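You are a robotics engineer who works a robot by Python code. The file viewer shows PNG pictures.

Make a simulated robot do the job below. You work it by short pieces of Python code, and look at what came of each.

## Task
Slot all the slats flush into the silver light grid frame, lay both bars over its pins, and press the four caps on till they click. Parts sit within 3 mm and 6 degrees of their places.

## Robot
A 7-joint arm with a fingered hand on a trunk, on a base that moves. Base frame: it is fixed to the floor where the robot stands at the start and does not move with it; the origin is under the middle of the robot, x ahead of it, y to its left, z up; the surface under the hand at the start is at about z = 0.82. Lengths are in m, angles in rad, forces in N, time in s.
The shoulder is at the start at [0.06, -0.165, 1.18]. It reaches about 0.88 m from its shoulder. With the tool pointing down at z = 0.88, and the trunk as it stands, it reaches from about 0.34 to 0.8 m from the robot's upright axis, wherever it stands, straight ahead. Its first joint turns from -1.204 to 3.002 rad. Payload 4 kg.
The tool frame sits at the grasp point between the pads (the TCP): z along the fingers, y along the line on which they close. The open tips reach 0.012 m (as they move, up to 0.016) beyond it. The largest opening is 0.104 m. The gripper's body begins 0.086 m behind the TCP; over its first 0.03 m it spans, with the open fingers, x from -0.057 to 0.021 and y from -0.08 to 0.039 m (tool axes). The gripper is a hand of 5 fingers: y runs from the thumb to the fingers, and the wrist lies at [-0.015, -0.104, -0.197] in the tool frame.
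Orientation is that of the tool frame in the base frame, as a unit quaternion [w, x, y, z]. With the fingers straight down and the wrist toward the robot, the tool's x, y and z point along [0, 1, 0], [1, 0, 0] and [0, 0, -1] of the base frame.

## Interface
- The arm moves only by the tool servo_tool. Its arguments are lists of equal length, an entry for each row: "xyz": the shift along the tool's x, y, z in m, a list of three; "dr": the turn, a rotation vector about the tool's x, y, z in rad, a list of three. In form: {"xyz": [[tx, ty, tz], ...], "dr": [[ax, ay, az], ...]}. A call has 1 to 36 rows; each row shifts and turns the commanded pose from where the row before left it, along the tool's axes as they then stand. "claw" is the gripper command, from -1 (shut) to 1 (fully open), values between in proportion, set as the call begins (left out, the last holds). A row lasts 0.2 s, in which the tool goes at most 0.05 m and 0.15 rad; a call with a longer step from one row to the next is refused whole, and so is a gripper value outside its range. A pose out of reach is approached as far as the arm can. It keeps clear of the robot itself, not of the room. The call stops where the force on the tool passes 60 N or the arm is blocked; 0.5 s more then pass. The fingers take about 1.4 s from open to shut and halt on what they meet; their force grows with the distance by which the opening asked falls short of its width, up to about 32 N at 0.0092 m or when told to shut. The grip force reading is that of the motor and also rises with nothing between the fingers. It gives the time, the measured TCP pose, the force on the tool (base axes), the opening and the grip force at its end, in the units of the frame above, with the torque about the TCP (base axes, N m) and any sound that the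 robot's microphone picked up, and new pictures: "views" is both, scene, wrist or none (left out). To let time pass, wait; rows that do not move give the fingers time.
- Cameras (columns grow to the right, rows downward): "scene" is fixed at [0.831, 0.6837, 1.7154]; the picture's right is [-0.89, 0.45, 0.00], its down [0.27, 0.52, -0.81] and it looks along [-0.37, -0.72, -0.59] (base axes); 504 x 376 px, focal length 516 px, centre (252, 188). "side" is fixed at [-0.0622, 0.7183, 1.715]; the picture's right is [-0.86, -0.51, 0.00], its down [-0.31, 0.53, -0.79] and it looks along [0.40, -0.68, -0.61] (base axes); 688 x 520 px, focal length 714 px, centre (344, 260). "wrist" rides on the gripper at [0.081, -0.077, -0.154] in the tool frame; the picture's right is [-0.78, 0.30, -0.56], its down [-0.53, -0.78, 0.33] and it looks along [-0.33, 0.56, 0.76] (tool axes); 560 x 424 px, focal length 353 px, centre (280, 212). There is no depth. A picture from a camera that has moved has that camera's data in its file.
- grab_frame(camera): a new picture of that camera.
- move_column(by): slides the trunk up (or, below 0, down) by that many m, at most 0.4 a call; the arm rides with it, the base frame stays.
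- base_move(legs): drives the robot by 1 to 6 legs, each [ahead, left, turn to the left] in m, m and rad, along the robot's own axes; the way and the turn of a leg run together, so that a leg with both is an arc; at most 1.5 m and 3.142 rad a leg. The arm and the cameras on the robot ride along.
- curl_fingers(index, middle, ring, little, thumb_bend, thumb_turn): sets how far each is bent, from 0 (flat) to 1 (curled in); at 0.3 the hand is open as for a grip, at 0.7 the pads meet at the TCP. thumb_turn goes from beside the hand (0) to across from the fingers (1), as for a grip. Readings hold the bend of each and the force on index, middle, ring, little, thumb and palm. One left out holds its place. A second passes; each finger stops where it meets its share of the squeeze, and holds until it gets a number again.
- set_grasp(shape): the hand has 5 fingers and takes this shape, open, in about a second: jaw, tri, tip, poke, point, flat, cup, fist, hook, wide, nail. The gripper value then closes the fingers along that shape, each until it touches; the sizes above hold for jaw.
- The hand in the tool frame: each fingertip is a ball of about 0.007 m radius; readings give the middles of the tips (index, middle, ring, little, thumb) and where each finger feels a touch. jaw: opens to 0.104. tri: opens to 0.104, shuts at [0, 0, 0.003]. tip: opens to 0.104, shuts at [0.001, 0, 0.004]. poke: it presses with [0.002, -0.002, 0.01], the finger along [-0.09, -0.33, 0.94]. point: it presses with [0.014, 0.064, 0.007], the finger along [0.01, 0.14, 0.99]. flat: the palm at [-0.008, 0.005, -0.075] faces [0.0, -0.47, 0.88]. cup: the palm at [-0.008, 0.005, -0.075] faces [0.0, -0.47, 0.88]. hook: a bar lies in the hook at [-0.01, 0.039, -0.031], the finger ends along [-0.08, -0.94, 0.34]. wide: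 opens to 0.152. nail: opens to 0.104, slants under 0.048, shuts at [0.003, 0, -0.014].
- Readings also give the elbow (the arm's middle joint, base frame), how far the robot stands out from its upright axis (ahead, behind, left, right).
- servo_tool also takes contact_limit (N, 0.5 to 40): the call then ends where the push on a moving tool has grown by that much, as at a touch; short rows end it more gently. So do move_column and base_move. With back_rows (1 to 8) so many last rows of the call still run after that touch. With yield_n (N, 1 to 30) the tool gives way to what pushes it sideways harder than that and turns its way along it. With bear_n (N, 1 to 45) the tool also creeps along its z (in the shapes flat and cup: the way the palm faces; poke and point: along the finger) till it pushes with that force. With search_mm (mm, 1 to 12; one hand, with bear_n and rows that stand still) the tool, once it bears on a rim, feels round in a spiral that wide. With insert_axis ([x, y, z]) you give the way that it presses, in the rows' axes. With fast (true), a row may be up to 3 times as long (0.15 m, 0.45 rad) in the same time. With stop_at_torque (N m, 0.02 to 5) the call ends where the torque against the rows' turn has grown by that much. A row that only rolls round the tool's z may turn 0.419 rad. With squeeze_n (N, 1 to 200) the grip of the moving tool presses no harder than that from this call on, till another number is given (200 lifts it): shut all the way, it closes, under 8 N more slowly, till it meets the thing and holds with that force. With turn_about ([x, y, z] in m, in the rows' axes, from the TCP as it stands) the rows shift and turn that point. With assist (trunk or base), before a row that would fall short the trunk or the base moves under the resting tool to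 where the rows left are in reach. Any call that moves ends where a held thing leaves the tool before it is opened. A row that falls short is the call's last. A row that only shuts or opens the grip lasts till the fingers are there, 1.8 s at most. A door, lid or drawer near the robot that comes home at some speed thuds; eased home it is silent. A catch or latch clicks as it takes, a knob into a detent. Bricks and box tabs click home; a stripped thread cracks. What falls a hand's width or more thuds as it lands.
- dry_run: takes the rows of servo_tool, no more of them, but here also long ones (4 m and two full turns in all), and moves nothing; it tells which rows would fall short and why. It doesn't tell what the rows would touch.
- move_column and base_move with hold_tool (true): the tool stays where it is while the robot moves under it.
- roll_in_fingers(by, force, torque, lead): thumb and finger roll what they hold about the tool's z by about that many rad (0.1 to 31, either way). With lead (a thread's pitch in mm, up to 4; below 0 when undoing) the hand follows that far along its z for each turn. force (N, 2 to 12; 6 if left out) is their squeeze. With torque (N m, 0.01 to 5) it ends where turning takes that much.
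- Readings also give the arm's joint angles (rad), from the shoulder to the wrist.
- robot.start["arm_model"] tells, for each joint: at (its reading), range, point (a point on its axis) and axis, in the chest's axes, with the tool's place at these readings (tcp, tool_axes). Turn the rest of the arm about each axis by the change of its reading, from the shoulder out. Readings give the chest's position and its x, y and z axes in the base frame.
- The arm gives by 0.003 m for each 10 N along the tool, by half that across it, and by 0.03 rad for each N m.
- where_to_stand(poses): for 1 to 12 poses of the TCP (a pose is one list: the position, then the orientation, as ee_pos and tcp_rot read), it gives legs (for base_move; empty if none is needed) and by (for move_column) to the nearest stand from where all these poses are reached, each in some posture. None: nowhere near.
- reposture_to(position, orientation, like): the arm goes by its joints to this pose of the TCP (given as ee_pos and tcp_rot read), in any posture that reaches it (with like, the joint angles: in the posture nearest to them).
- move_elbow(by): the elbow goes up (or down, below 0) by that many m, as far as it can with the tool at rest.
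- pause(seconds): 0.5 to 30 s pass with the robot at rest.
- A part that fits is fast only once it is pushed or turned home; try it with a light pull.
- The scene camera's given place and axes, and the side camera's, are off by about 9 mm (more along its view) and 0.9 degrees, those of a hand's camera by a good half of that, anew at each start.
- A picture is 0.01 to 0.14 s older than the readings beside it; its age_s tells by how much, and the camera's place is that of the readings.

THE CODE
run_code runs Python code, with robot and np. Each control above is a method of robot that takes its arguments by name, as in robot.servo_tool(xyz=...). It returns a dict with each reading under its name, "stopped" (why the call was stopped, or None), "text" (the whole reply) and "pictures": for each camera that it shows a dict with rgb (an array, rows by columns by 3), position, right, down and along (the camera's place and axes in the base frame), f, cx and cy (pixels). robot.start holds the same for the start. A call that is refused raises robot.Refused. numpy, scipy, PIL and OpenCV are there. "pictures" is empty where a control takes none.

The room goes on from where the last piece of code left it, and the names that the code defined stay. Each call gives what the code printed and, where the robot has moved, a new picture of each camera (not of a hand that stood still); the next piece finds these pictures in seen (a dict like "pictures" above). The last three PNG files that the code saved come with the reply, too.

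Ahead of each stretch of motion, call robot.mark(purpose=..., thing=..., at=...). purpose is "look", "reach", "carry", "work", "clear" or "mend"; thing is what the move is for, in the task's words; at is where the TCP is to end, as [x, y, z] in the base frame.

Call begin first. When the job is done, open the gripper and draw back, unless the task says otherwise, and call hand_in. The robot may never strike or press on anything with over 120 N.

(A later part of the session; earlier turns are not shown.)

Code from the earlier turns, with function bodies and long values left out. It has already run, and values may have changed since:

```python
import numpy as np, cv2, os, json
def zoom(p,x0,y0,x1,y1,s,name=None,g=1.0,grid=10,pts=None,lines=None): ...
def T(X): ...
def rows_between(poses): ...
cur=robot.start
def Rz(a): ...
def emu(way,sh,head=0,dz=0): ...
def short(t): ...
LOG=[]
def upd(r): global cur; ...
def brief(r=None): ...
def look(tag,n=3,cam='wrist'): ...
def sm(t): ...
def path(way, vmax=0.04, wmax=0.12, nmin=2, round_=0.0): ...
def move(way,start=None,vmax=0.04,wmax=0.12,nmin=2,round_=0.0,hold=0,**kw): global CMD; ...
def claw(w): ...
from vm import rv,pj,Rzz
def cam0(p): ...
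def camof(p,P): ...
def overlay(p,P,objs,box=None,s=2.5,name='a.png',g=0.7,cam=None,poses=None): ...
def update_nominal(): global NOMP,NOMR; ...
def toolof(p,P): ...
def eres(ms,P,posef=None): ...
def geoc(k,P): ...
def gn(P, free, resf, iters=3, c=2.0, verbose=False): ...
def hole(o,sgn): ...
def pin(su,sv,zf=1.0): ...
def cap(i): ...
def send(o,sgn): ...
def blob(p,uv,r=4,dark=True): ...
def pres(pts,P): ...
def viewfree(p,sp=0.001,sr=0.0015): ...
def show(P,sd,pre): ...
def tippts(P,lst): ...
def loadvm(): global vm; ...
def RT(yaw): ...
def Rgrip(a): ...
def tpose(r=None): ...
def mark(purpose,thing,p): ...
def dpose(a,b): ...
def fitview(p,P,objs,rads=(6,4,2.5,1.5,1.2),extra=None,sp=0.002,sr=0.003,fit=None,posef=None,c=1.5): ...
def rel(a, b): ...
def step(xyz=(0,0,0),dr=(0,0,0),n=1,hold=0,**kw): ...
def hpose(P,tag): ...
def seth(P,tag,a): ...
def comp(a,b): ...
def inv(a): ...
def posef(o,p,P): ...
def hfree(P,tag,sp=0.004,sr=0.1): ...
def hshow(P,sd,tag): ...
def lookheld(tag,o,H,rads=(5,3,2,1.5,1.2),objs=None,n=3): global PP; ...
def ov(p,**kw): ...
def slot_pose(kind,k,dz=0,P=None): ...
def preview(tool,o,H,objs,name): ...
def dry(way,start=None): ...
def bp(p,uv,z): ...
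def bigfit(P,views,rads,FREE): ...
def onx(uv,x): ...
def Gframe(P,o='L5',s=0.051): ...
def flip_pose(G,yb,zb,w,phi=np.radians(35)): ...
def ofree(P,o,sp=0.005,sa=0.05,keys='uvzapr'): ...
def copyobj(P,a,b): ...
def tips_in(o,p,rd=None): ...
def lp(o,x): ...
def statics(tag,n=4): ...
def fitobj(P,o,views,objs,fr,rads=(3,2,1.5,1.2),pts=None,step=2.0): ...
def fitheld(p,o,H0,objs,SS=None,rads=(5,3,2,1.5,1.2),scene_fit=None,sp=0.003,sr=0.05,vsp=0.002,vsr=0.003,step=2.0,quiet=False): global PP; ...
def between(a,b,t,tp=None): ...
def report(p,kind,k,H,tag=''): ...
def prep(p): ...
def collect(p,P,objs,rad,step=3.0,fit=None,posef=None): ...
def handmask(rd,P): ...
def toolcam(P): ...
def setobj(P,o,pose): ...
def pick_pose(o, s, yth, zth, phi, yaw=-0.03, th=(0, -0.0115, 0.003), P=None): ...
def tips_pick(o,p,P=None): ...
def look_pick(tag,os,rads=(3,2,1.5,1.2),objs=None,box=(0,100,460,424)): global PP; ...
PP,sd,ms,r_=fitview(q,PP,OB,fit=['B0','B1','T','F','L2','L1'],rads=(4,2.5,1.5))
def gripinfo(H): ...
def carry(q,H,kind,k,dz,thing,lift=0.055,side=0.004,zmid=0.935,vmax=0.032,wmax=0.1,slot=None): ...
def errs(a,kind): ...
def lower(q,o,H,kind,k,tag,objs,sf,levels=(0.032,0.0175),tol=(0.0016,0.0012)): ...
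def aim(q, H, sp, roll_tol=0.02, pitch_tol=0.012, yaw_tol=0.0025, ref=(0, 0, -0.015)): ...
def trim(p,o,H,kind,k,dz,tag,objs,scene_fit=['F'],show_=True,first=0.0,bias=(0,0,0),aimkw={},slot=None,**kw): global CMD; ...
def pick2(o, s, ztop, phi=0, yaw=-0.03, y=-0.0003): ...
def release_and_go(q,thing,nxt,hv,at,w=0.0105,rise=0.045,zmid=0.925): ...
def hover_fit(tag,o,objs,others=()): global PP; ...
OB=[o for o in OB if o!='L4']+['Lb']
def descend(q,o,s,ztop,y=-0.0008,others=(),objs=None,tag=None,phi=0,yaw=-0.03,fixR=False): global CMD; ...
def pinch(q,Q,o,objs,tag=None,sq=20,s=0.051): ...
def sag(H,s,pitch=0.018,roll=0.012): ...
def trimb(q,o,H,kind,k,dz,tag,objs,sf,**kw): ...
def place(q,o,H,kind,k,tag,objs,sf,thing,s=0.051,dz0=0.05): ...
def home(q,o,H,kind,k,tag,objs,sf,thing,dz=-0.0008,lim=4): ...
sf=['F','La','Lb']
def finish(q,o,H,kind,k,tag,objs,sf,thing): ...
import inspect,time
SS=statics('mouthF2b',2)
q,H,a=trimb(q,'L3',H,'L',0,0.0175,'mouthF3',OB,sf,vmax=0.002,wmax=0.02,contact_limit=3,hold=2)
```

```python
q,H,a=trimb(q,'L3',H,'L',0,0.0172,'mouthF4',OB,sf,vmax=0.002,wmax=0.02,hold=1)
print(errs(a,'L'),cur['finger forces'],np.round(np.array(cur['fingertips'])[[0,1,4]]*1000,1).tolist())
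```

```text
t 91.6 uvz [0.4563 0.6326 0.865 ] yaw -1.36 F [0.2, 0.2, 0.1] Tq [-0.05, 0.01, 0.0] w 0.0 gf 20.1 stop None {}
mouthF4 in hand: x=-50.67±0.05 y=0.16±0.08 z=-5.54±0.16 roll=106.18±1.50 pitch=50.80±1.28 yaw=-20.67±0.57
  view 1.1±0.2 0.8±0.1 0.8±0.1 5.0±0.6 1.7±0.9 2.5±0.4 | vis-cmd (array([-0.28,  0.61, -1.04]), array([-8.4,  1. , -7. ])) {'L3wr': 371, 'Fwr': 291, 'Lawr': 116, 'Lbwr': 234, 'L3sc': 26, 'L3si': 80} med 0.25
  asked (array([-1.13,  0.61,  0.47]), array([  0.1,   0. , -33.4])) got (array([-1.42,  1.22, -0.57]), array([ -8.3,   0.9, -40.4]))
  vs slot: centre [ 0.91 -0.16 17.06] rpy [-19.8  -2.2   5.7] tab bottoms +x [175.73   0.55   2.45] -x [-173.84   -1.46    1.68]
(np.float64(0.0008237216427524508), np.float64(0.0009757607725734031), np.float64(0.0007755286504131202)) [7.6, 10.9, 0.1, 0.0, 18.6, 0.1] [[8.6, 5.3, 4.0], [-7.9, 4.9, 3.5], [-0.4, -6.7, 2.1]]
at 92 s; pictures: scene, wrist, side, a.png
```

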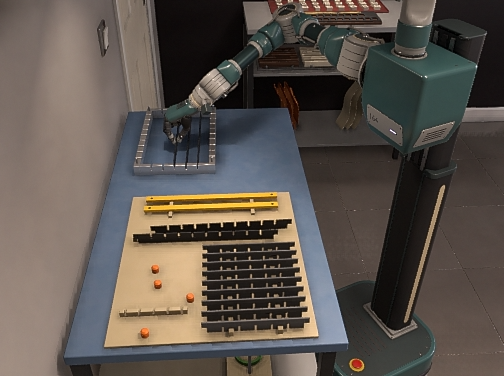

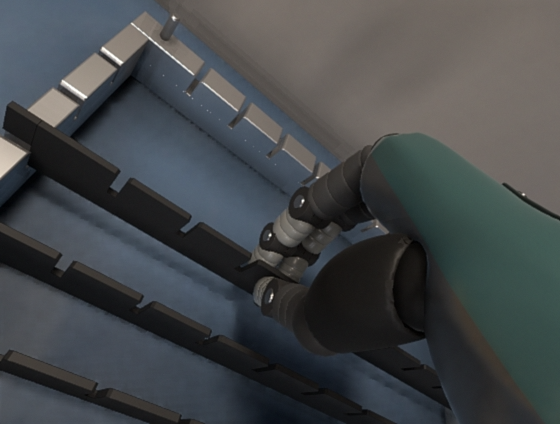

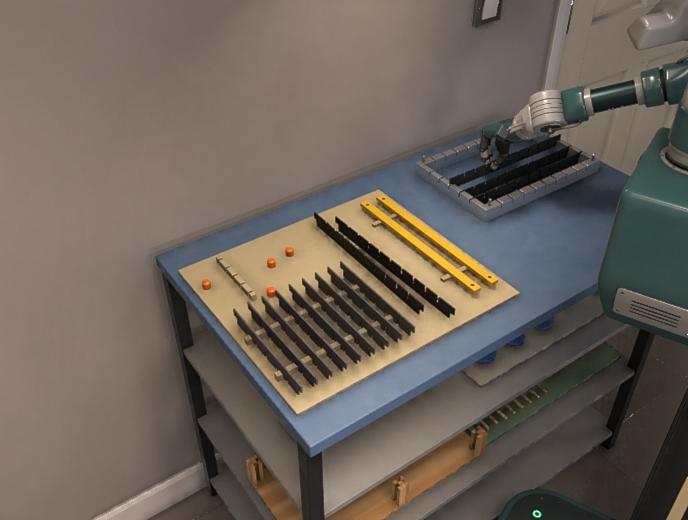

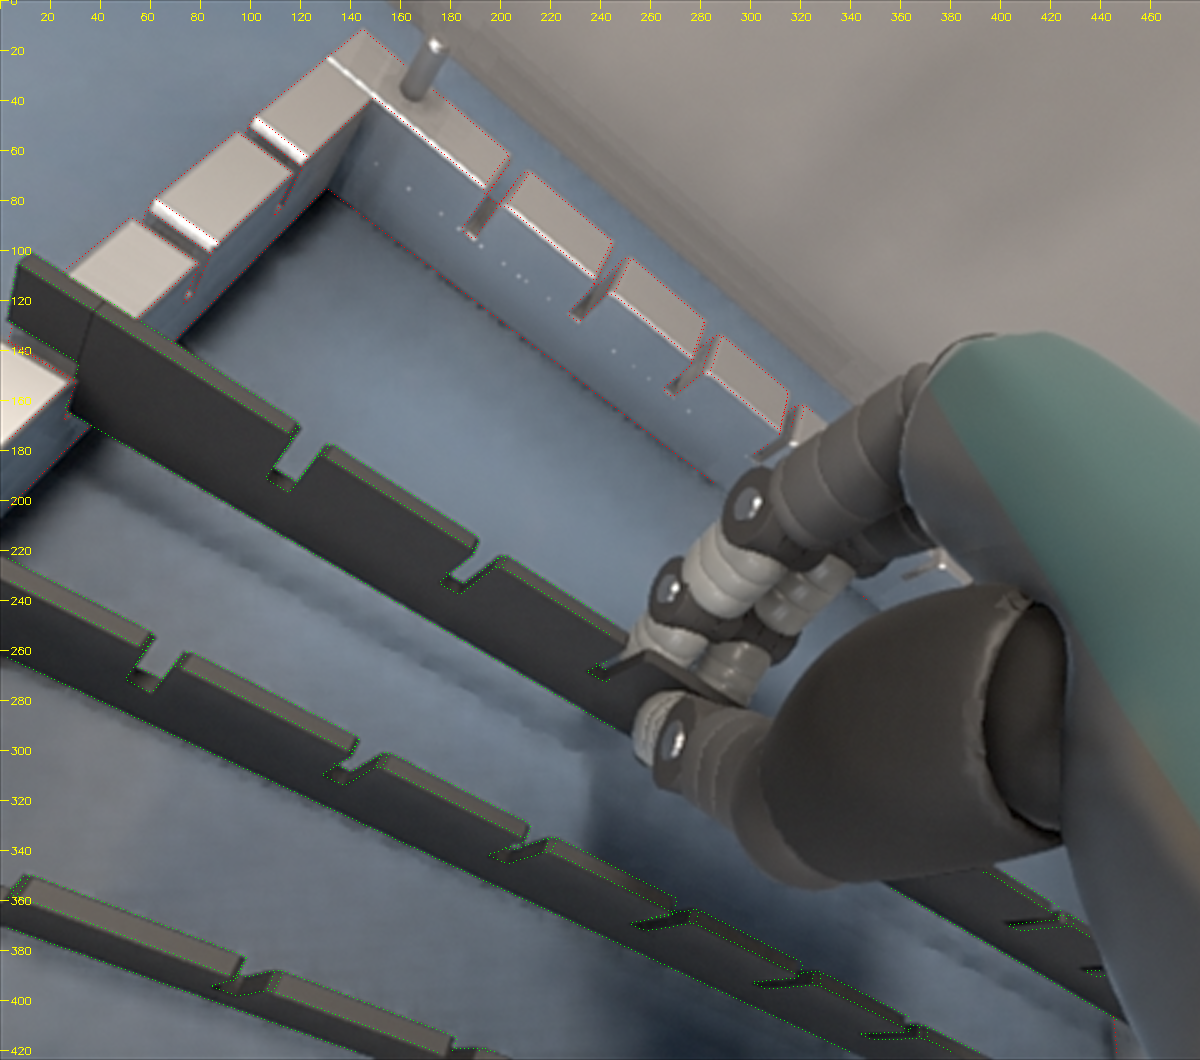

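```python
q,H,a=home(q,'L3',H,'L',0,'homeF2',OB,sf,'third long slat')
print(errs(a,'L'),cur['finger forces'])
```

```text
t 93.2 uvz [0.4578 0.6322 0.8576] yaw -1.79 F [-1.1, 0.1, 1.3] Tq [0.01, 0.0, 0.04] w 0.0 gf 19.7 stop stopped in row 6: the force on the tool changed by as much as was asked; the commanded pose now lies on the row's line, as far along as the tool got {}
homeF2 in hand: x=-50.29±0.05 y=-1.33±0.08 z=-1.21±0.17 roll=35.38±1.51 pitch=81.16±1.45 yaw=-13.93±0.60
  view 0.5±0.2 0.2±0.1 1.5±0.1 4.7±0.6 2.4±1.0 2.6±0.4 | vis-cmd (array([-0.07, -0.49, 11.45]), array([-2. ,  0.1, -4.1])) {'L3wr': 365, 'Fwr': 295, 'Lawr': 124, 'Lbwr': 242, 'L3sc': 22, 'L3si': 66} med 0.22
  asked (array([  0.98,  -0.08, -17.86]), array([ 0. ,  0. , -3.2])) got (array([ 0.91, -0.57, -6.42]), array([-2. ,  0.1, -7.4]))
  vs slot: centre [0.21 1.7  6.14] rpy [-89.  -33.3  -4.6] tab bottoms +x [175.39  -0.43  -2.97] -x [-173.98    1.16  -14.6 ]
(np.float64(0.0017988000997966706), np.float64(0.0011942977692527873), np.float64(0.011628647107950947)) [6.8, 10.8, 0.0, 0.0, 18.9, 0.0]
at 93 s; pictures: scene, wrist, side, a.png
```

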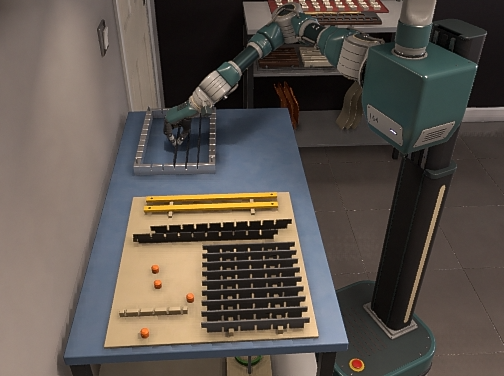

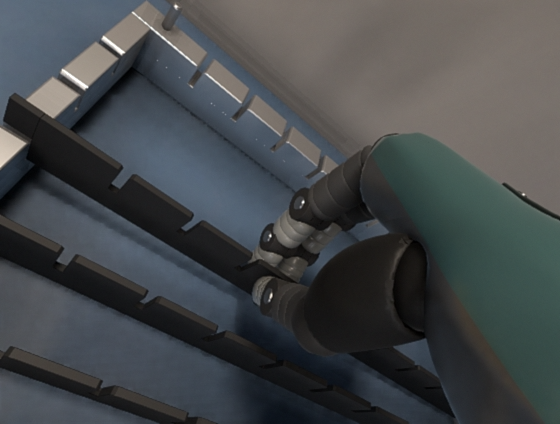

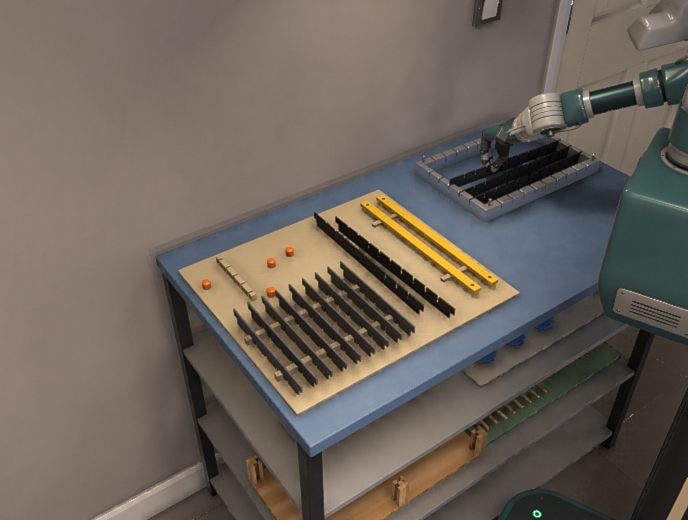

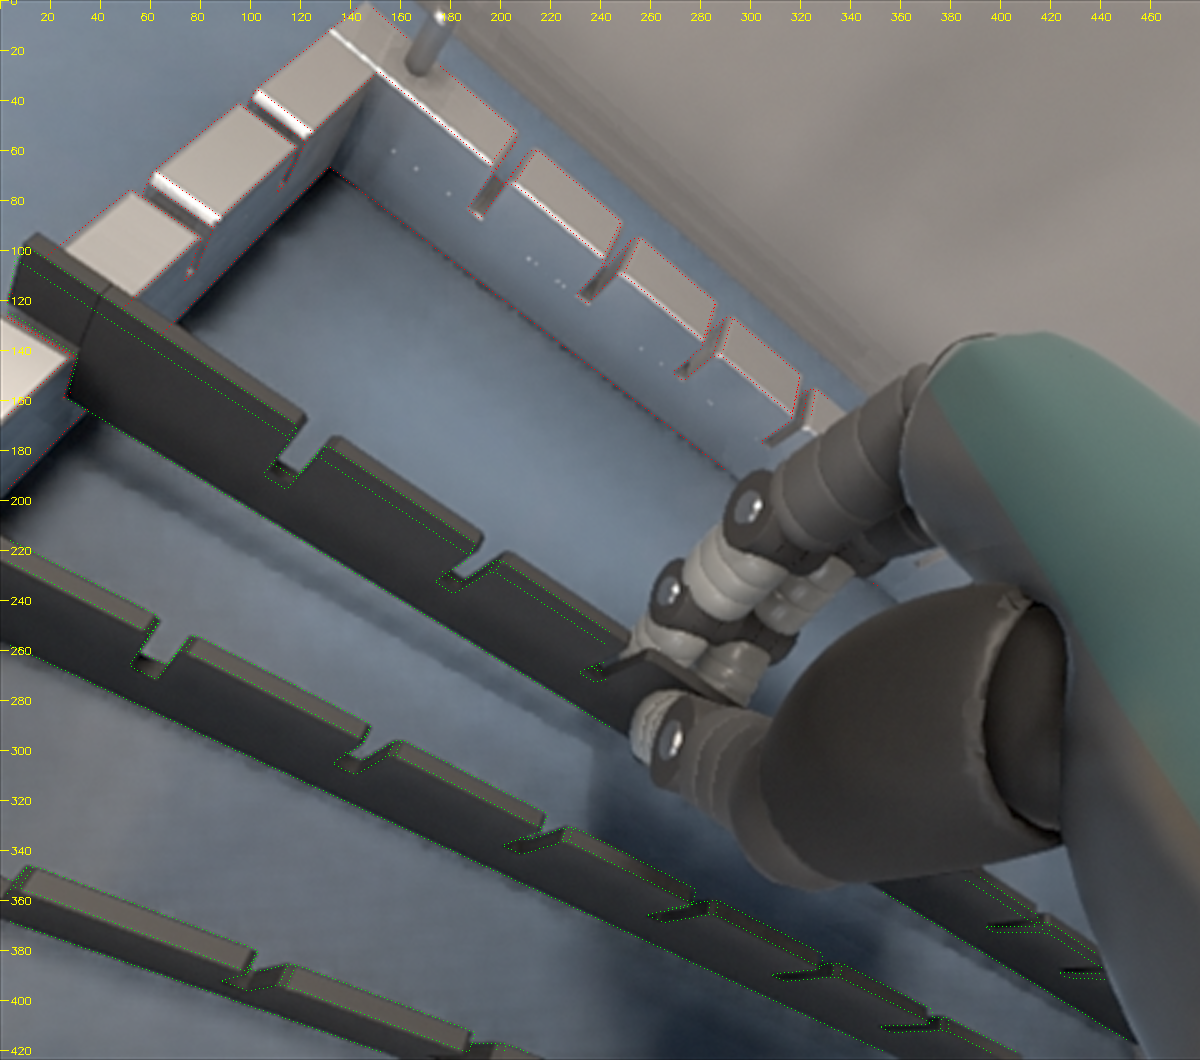

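```python
Hprev=hpose(PP,'mouthF4');SS=q['SS']
H=fitheld(q,'L3',sag(Hprev,0.051,0.035,0),OB,SS,rads=(4,3,2,1.5,1.2),scene_fit=sf);a=report(q,'L',0,H);gripinfo(H)
ov(q,objs=OB,box=(0,60,140,200),s=8,name='a.png')
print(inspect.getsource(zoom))
zoom(q,(0,60,140,200),8,'b.png')
```

```text
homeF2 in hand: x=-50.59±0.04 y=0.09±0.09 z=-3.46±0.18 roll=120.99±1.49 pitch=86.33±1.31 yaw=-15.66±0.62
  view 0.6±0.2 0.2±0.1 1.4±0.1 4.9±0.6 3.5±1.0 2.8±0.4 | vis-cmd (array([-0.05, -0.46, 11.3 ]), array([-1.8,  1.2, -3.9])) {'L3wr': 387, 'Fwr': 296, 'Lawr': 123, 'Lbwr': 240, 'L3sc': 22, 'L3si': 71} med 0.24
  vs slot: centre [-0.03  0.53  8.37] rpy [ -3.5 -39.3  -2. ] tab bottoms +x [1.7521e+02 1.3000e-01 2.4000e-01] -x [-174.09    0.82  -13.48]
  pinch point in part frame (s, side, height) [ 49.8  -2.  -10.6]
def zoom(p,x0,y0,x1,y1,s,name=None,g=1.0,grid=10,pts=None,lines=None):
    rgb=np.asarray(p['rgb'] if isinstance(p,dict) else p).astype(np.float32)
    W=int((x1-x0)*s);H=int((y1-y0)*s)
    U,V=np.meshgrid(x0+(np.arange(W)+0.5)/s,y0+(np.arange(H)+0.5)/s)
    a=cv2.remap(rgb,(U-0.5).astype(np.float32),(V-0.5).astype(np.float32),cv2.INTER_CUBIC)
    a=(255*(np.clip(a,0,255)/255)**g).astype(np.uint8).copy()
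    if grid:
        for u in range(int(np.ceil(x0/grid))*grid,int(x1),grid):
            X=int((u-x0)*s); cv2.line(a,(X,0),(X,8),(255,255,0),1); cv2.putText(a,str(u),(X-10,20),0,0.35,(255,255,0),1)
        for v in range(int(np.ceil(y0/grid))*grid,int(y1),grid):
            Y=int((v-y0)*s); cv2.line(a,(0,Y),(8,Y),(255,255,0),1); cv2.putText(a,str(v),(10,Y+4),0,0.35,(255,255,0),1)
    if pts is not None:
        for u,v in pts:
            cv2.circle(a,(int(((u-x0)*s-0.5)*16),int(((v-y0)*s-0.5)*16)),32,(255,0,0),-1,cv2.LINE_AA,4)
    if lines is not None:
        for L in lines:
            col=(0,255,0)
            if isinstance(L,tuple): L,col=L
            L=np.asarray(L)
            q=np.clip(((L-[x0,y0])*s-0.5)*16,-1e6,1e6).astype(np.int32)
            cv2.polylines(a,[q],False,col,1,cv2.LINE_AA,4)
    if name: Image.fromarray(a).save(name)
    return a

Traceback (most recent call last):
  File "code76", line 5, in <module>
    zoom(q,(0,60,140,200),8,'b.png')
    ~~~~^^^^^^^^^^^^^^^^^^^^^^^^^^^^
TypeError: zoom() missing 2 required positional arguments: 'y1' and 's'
at 93 s; pictures: a.png
```

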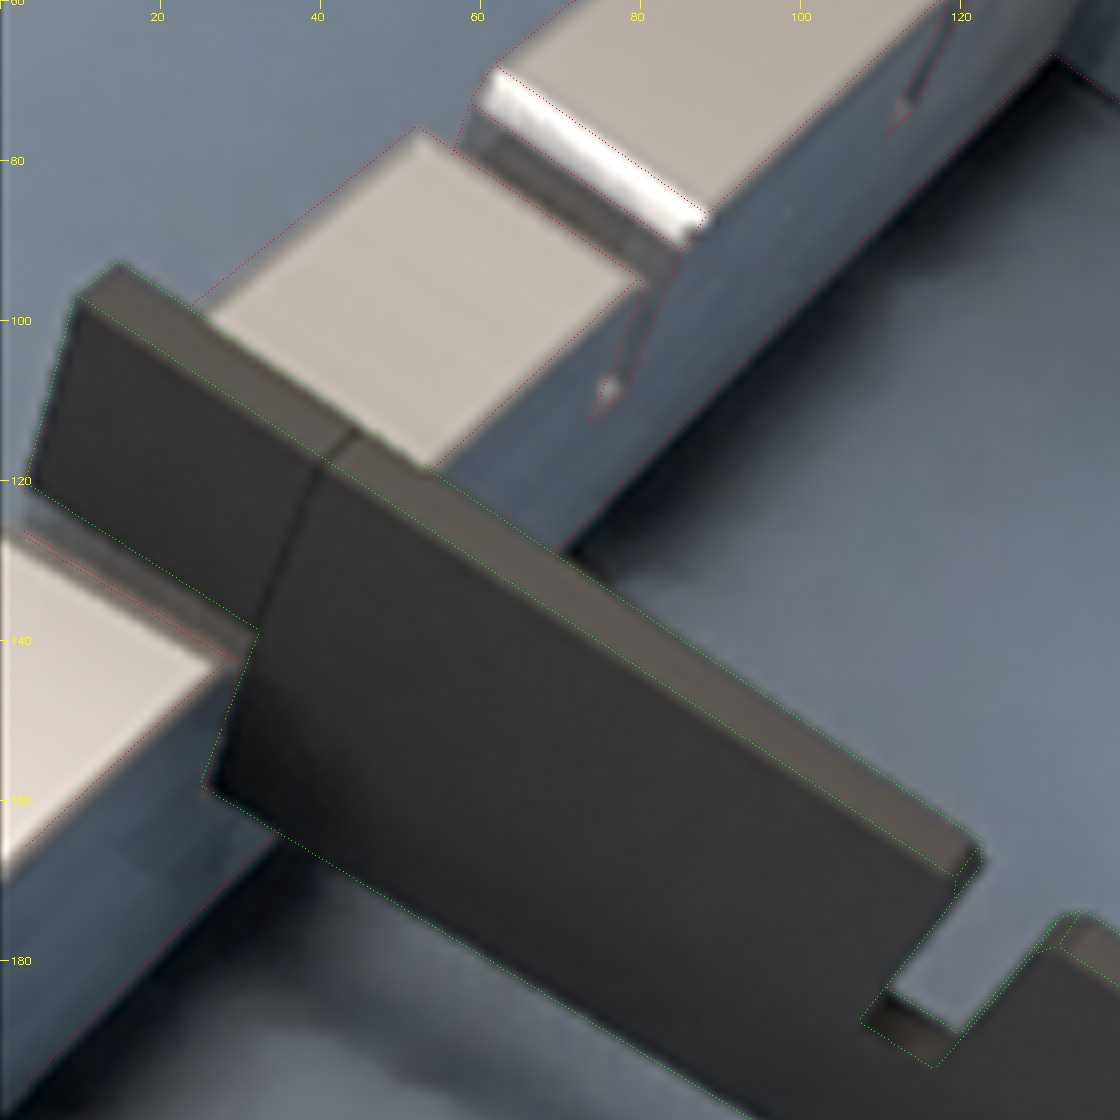

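```python
now=toolof(q,PP);sp=slot_pose('L',0)
d1=sp[1]@[-0.0013,0,0.0003];d2=sp[1]@[-0.0009,0,-0.0112]
ps=[now,(now[0]+d1,now[1])]+path([(now[0]+d1,now[1]),(now[0]+d2,now[1])],0.004,0.1)[1:];xyz,dr=rows_between(ps);xyz+=[[0.,0.,0.]];dr+=[[0.,0.,0.]]
upd(robot.servo_tool(xyz=xyz,dr=dr,contact_limit=4));CMD=ps[-1];brief()
q=look('homeF3');SS=statics('homeF3',2)
Hg=rel(CMD,slot_pose('L',0,0.0))
H=fitheld(q,'L3',sag(H,0.051,-0.035,0),OB,SS,rads=(6,4,3,2,1.5,1.2),scene_fit=sf);a=report(q,'L',0,H);gripinfo(H)
ov(q,objs=OB,box=(0,0,480,424),s=2.5,name='a.png')
```

```text
t 94.6 uvz [0.4598 0.6342 0.8586] yaw -1.79 F [0.5, 0.1, 0.6] Tq [0.01, -0.02, 0.04] w 0.0 gf 19.7 stop stopped in row 5: the force on the tool changed by as much as was asked; the commanded pose now lies on the row's line, as far along as the tool got {}
homeF3 in hand: x=-50.34±0.05 y=-1.92±0.10 z=-1.39±0.21 roll=30.93±1.53 pitch=77.53±1.72 yaw=-0.23±0.74
  view 0.4±0.2 0.2±0.1 1.1±0.1 5.9±0.6 1.6±1.0 2.2±0.4 | vis-cmd (array([ 0.81,  2.46, 11.09]), array([ 0.3, -0.7, -1.1])) {'L3wr': 347, 'Fwr': 292, 'Lawr': 108, 'Lbwr': 233, 'L3sc': 24, 'L3si': 67} med 0.21
  vs slot: centre [-1.54 -0.15  5.97] rpy [-94.5 -31.8 -19.4] tab bottoms +x [173.58  -4.97  -3.4 ] -x [-175.75    1.81  -14.5 ]
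  pinch point in part frame (s, side, height) [49.9 -2.2 -8.2]
at 95 s; pictures: scene, wrist, side, a.png
```

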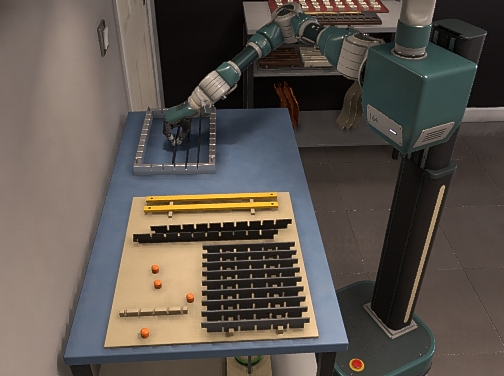

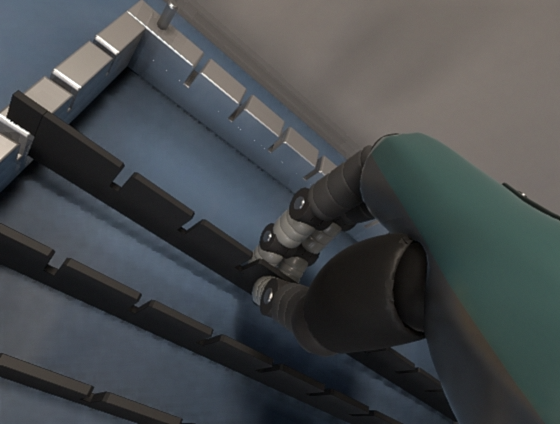

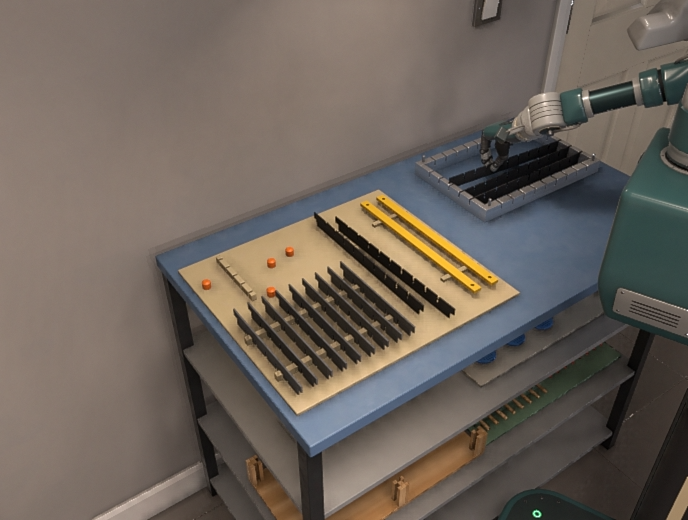

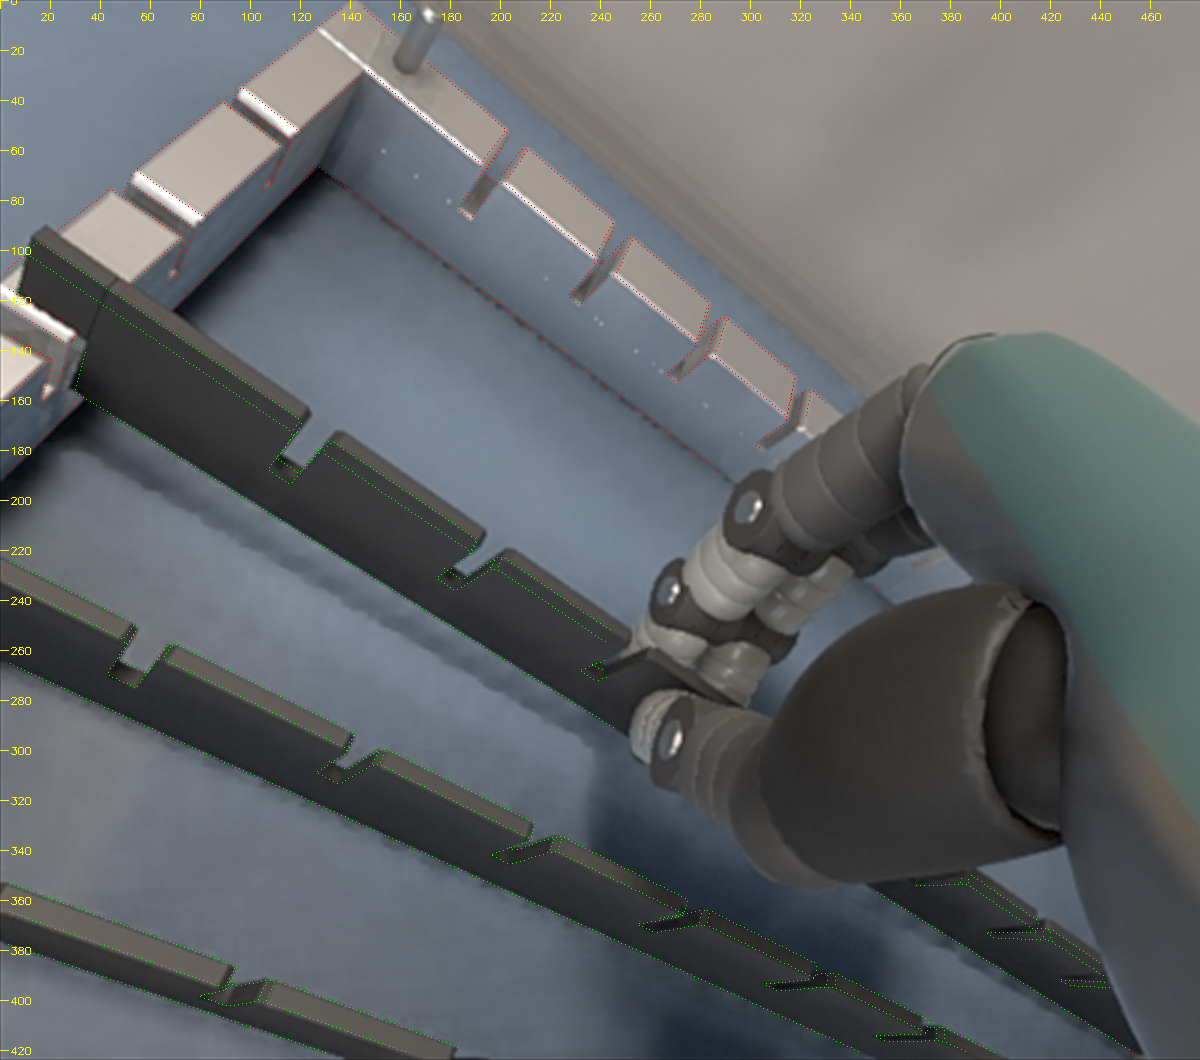

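```python
H=fitheld(q,'L3',hpose(PP,'homeF2'),OB,SS,rads=(4,3,2,1.5,1.2),scene_fit=sf);a=report(q,'L',0,H);gripinfo(H)
ov(q,objs=OB,box=(0,60,140,200),s=8,name='a.png')
print(cur['text'])
for L_ in LOG[-6:]: print(L_['time'],L_['joint angles'],np.round(T(np.array(L_['ee_pos'])),4))
```

```text
homeF3 in hand: x=-50.59±0.04 y=0.18±0.13 z=-2.23±0.25 roll=117.46±1.52 pitch=94.05±1.71 yaw=-7.49±0.84
  view 0.4±0.2 0.2±0.1 1.0±0.1 5.9±0.6 1.6±1.0 2.3±0.4 | vis-cmd (array([ 0.81,  2.47, 11.05]), array([ 0.3, -0.6, -1. ])) {'L3wr': 381, 'Fwr': 292, 'Lawr': 108, 'Lbwr': 234, 'L3sc': 21, 'L3si': 71} med 0.23
  vs slot: centre [-1.78 -2.14  7.04] rpy [ -7.8 -47.3 -10.1] tab bottoms +x [173.51  -4.02   0.32] -x [-175.66   -0.49  -16.21]
  pinch point in part frame (s, side, height) [49.9 -1.4 -9.9]
time: 94.6
ee_pos: [0.3971, -0.6753, 0.8586]
tcp_rot: [0.063, 0.844, 0.532, 0.011]
force: [0.5, 0.1, 0.6]
wrist_torque: [0.01, -0.02, 0.04]
grip_width: 0.0
grip_force: 19.7
shape: tri
bend: [0.7, 0.71, 1.0, 1.0, 0.69, 1.0]
finger forces: [7.4, 11.3, 0.0, 0.0, 18.6, 0.0]
fingertips: [[0.0089, 0.0046, 0.0044], [-0.0071, 0.0049, 0.0035], [-0.0248, -0.0038, -0.0656], [-0.0367, -0.0063, -0.0713], [0.0001, -0.0073, 0.0022]]
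touch: [[0.0086, -0.0003, 0.0034], [-0.0079, -0.0004, 0.0029], -, -, [-0.0005, -0.0034, 0.0031]]
joint angles: [1.744, 1.588, -2.168, 1.841, -2.506, 0.738, -1.937]
elbow: [-0.0067, -0.6814, 1.1738]
joints allow a turn about the tool's z of: [5.411, -0.349]
trunk travel left (down, up): [-0.677, 0.233]
robot x, y, heading: [-0.0795, -0.1757, -0.004]
stands out: [0.517, 0.24, 0.24, 0.569]
chest position: [-0.0769, -0.1816, 1.1826]
chest axes: [[1.0, -0.004, -0.0011], [0.004, 1.0, 0.0041], [0.0011, -0.0041, 1.0]]
stopped in row 5: the force on the tool changed by as much as was asked; the commanded pose now lies on the row's line, as far along as the tool got
86.7 [1.808, 1.649, -2.152, 1.871, -2.426, 0.717, -2.114] [0.4594 0.6344 0.8822]
88.5 [1.773, 1.627, -2.182, 1.857, -2.498, 0.684, -2.023] [0.46   0.632  0.8639]
89.7 [1.772, 1.618, -2.173, 1.857, -2.485, 0.714, -2.014] [0.4588 0.6317 0.8636]
91.6 [1.768, 1.6, -2.171, 1.859, -2.492, 0.754, -1.963] [0.4563 0.6326 0.865 ]
93.2 [1.751, 1.59, -2.175, 1.85, -2.512, 0.744, -1.932] [0.4578 0.6322 0.8576]
94.6 [1.744, 1.588, -2.168, 1.841, -2.506, 0.738, -1.937] [0.4598 0.6342 0.8586]
at 95 s; pictures: a.png
```

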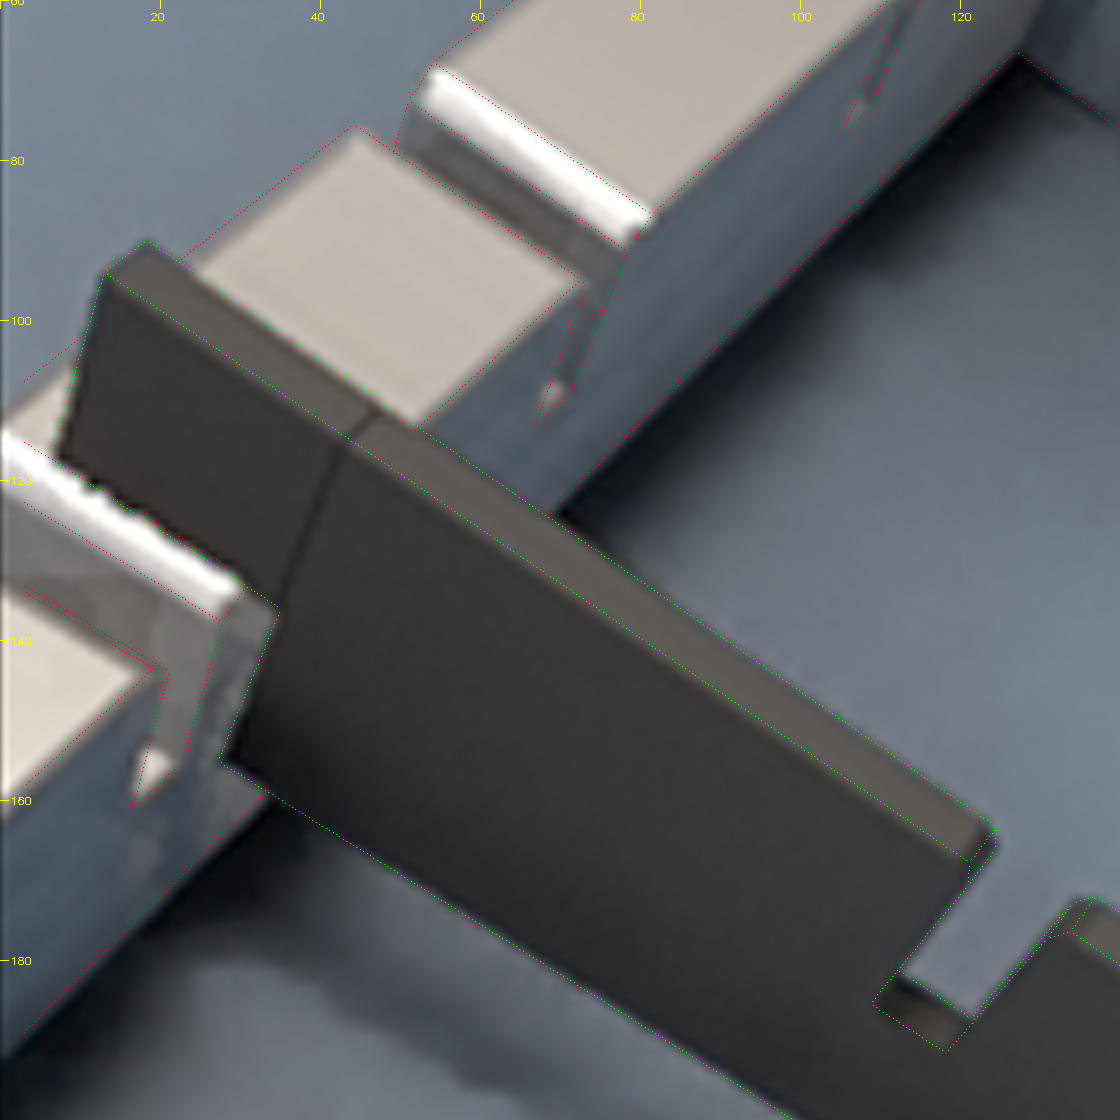

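```python
def nudge(q,o,H,kind,k,d,tag,objs,sf,n=2,hold=1,box=(0,0,480,424),s=2.5,dr=(0,0,0),**kw):
    # d: shift in the slot's axes
    global CMD
    now=toolof(q,PP);sp=slot_pose(kind,k);dd=sp[1]@np.array(d,float)
    step(now[1].T@dd,now[1].T@(sp[1]@np.array(dr,float)),n=n,hold=hold,**kw);CMD=(now[0]+dd,rv(sp[1]@np.array(dr,float))@now[1])
    q=look(tag);SS=statics(tag,2)
    H=fitheld(q,o,H,objs,SS,rads=(4,3,2,1.5,1.2),scene_fit=sf);a=report(q,kind,k,H)
    ov(q,objs=objs,box=box,s=s,name='a.png');return q,H,a
q,H,a=nudge(q,'L3',H,'L',0,[0.0002,0.0026,-0.0005],'homeF4',OB,sf,box=(0,40,280,300),s=4)
```

```text
t 95.6 uvz [0.4585 0.6316 0.8561] yaw -1.79 F [1.3, -0.6, 0.8] Tq [0.0, 0.01, 0.03] w 0.0 gf 20.2 stop None {}
homeF4 in hand: x=-50.98±0.04 y=0.82±0.14 z=-2.48±0.27 roll=108.77±1.51 pitch=89.08±1.84 yaw=-20.95±0.88
  view 0.3±0.2 0.1±0.1 1.3±0.1 4.7±0.5 2.4±1.0 1.5±0.4 | vis-cmd (array([-0.78, -0.85, -0.59]), array([ 0.3, -0.3,  0.7])) {'L3wr': 376, 'Fwr': 297, 'Lawr': 132, 'Lbwr': 247, 'L3sc': 27, 'L3si': 67} med 0.22
  vs slot: centre [-1.2   0.69  6.32] rpy [-16.1 -40.4   3.3] tab bottoms +x [174.05   1.03  -1.61] -x [-1.7524e+02 -1.2000e-01 -1.5720e+01]
at 96 s; pictures: scene, wrist, side, a.png
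```

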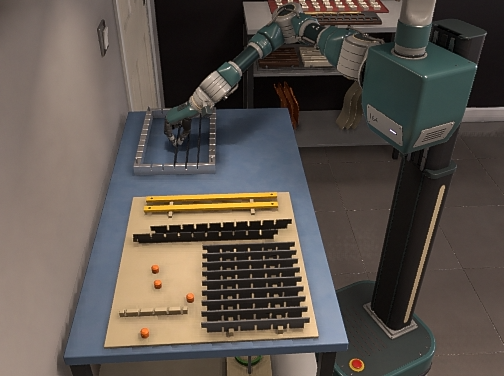

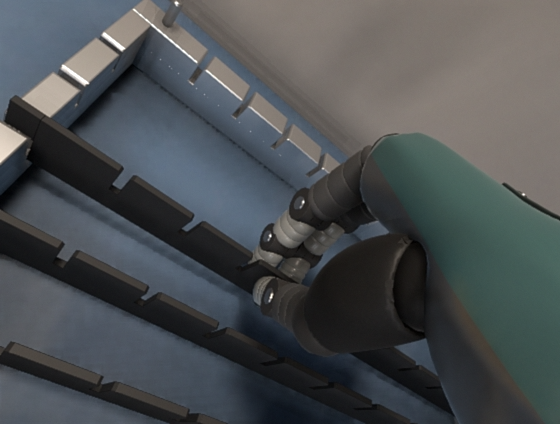

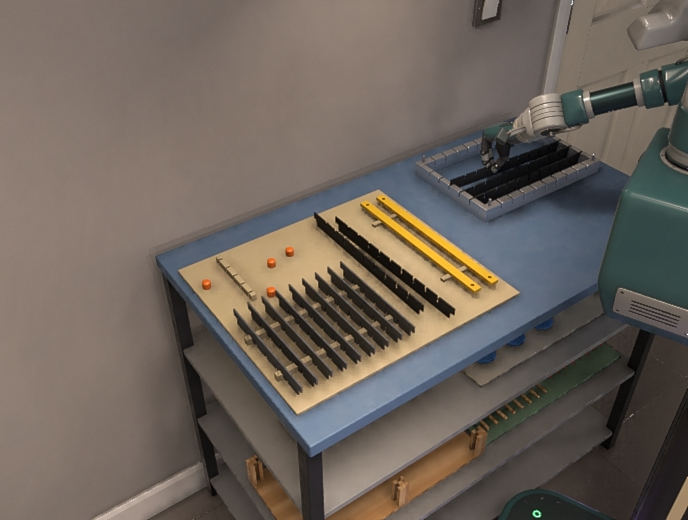

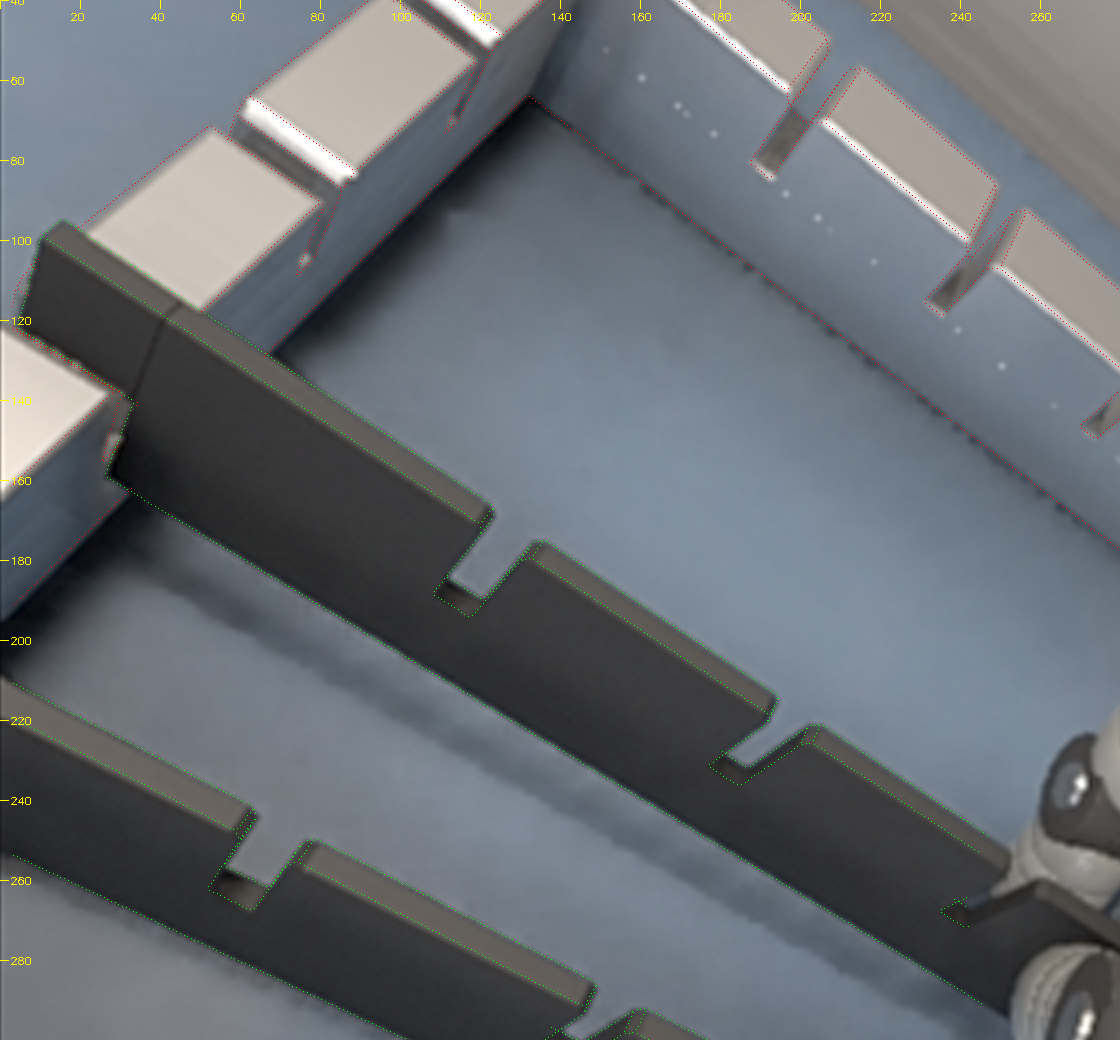

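```python
q,H2,a=nudge(q,'L3',sag(H,0.051,-0.038,0),'L',0,[0.0003,-0.0005,-0.0092],'homeF5',OB,sf,n=3,contact_limit=6)
print(cur['finger forces'])
```

```text
t 96.6 uvz [0.4595 0.6313 0.8475] yaw -1.69 F [1.2, -0.1, 1.1] Tq [-0.03, 0.03, 0.05] w 0.0 gf 20.0 stop None {}
homeF5 in hand: x=-50.52±0.05 y=0.19±0.11 z=-5.57±0.21 roll=102.97±1.62 pitch=46.99±1.52 yaw=-19.87±0.70
  view -0.3±0.2 0.3±0.1 1.8±0.1 6.0±0.5 2.5±0.9 1.6±0.4 | vis-cmd (array([ 0.46, -0.24,  1.23]), array([-0.4, -1. ,  1.3])) {'L3wr': 344, 'Fwr': 302, 'Lawr': 138, 'Lbwr': 257, 'L3sc': 28, 'L3si': 50} med 0.25
  vs slot: centre [-0.74  1.36  1.36] rpy [-21.5   2.3  -1.7] tab bottoms +x [174.02   0.73 -14.03] -x [-175.56    1.34  -13.24]
[6.8, 11.8, 0.0, 0.0, 18.5, 0.0]
at 97 s; pictures: scene, wrist, side, a.png
```

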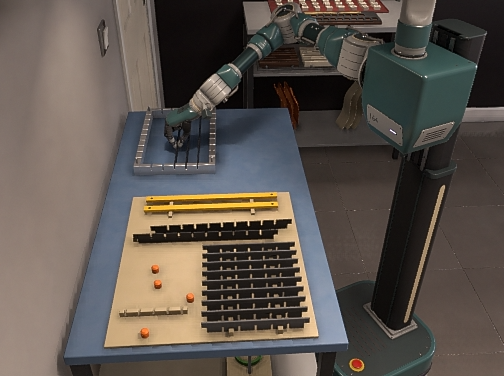

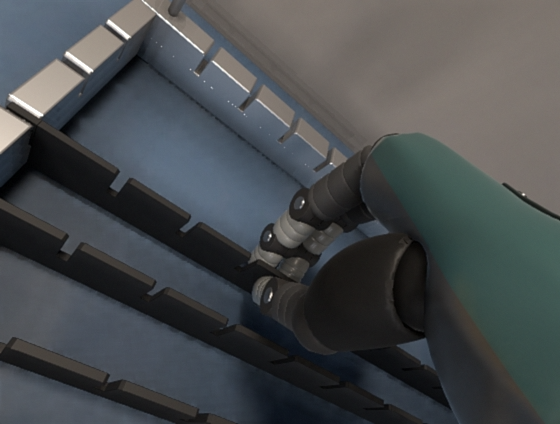

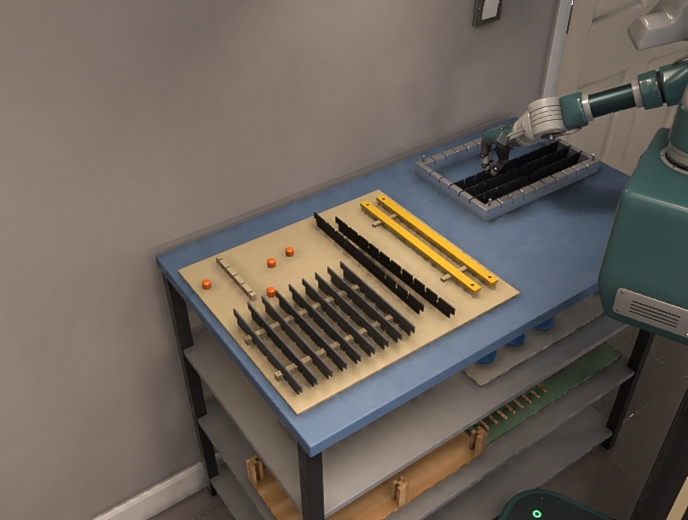

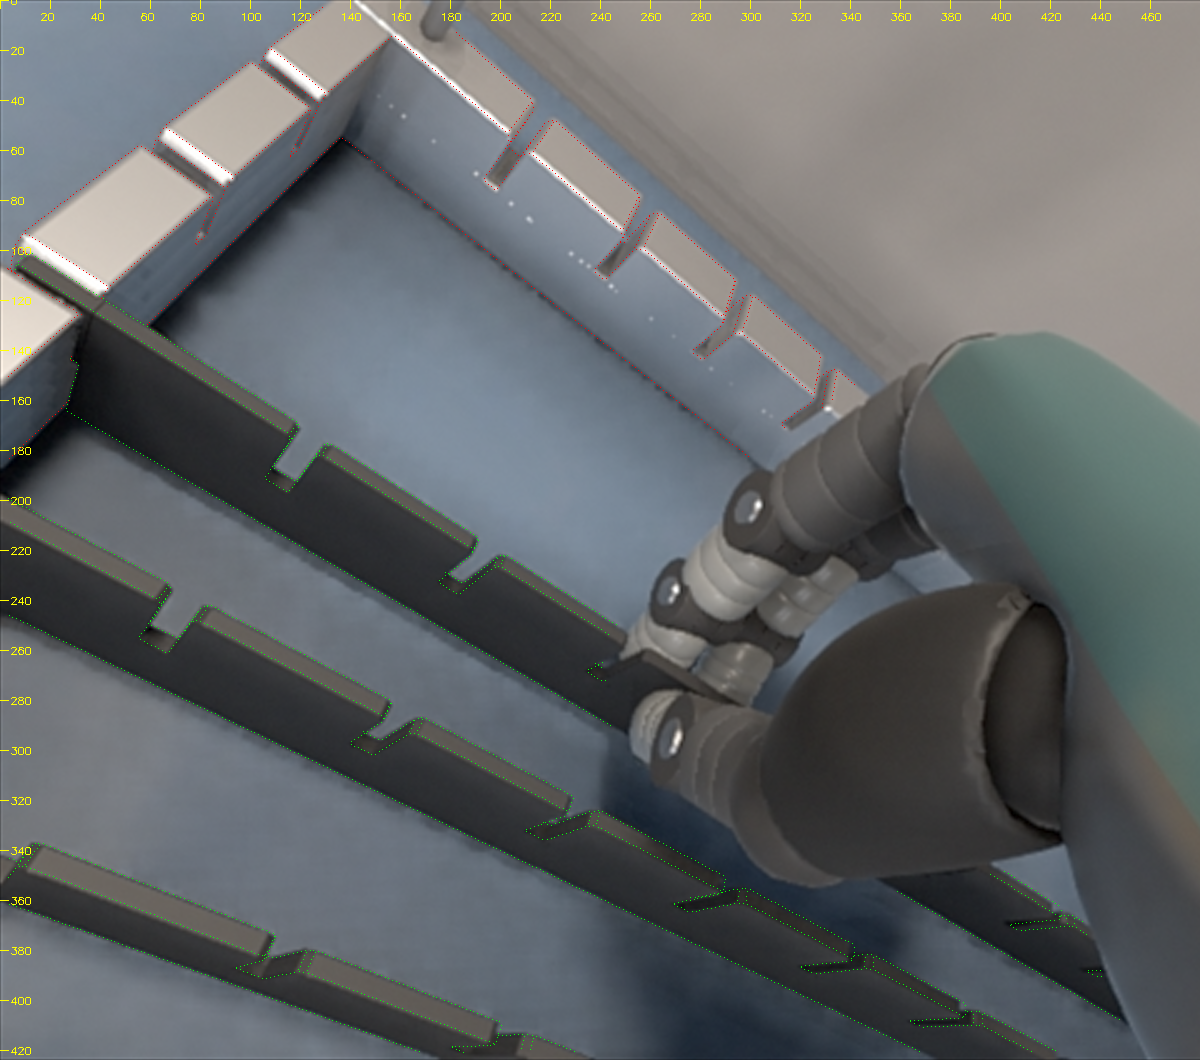

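```python
setobj(PP,'Lc',slot_pose('L',0)); OB=[o for o in OB if o!='L3']+['Lc'];sf=['F','La','Lb','Lc']
r=release_and_go(q,'third long slat','fourth long slat',pick2('L2',0.051,0.022),pick2('L2',0.051,-0.0058)[0])
q=hover_fit('hovL2',"L2",OB,['L1'])
```

```text
t 98.1 uvz [0.4597 0.6313 0.8474] yaw -1.79 F [-0.7, 0.5, 0.2] Tq [0.03, -0.01, 0.0] w 0.0112 gf 0.1 stop None {}
t 99.4 uvz [0.4593 0.6308 0.8925] yaw -1.95 F [-0.6, -0.1, 0.1] Tq [0.01, -0.01, -0.04] w 0.0121 gf 0.0 stop None {}
t 103.2 uvz [0.0551 0.5463 0.8786] yaw -89.83 F [0.2, -0.1, -0.1] Tq [0.0, -0.01, -0.01] w 0.0121 gf 0.0 stop None {}
[1.59, 0.232, -1.941, 1.23, -1.55, 1.871, -0.194]
  L2 moved du -0.01 dv 0.26 dyaw -0.6 n [247]
  L1 moved du 0.16 dv 0.50 dyaw -1.8 n [258]
vis-cmd (array([-0.05,  0.89, -3.05]), array([-1.9, -8. , -1.5])) med 0.22
[[ 60.6  12.6  14.7]
 [ 41.8  11.8  15. ]
 [ 52.2 -14.2  15.4]]
at 103 s; pictures: scene, wrist, side, a.png
```

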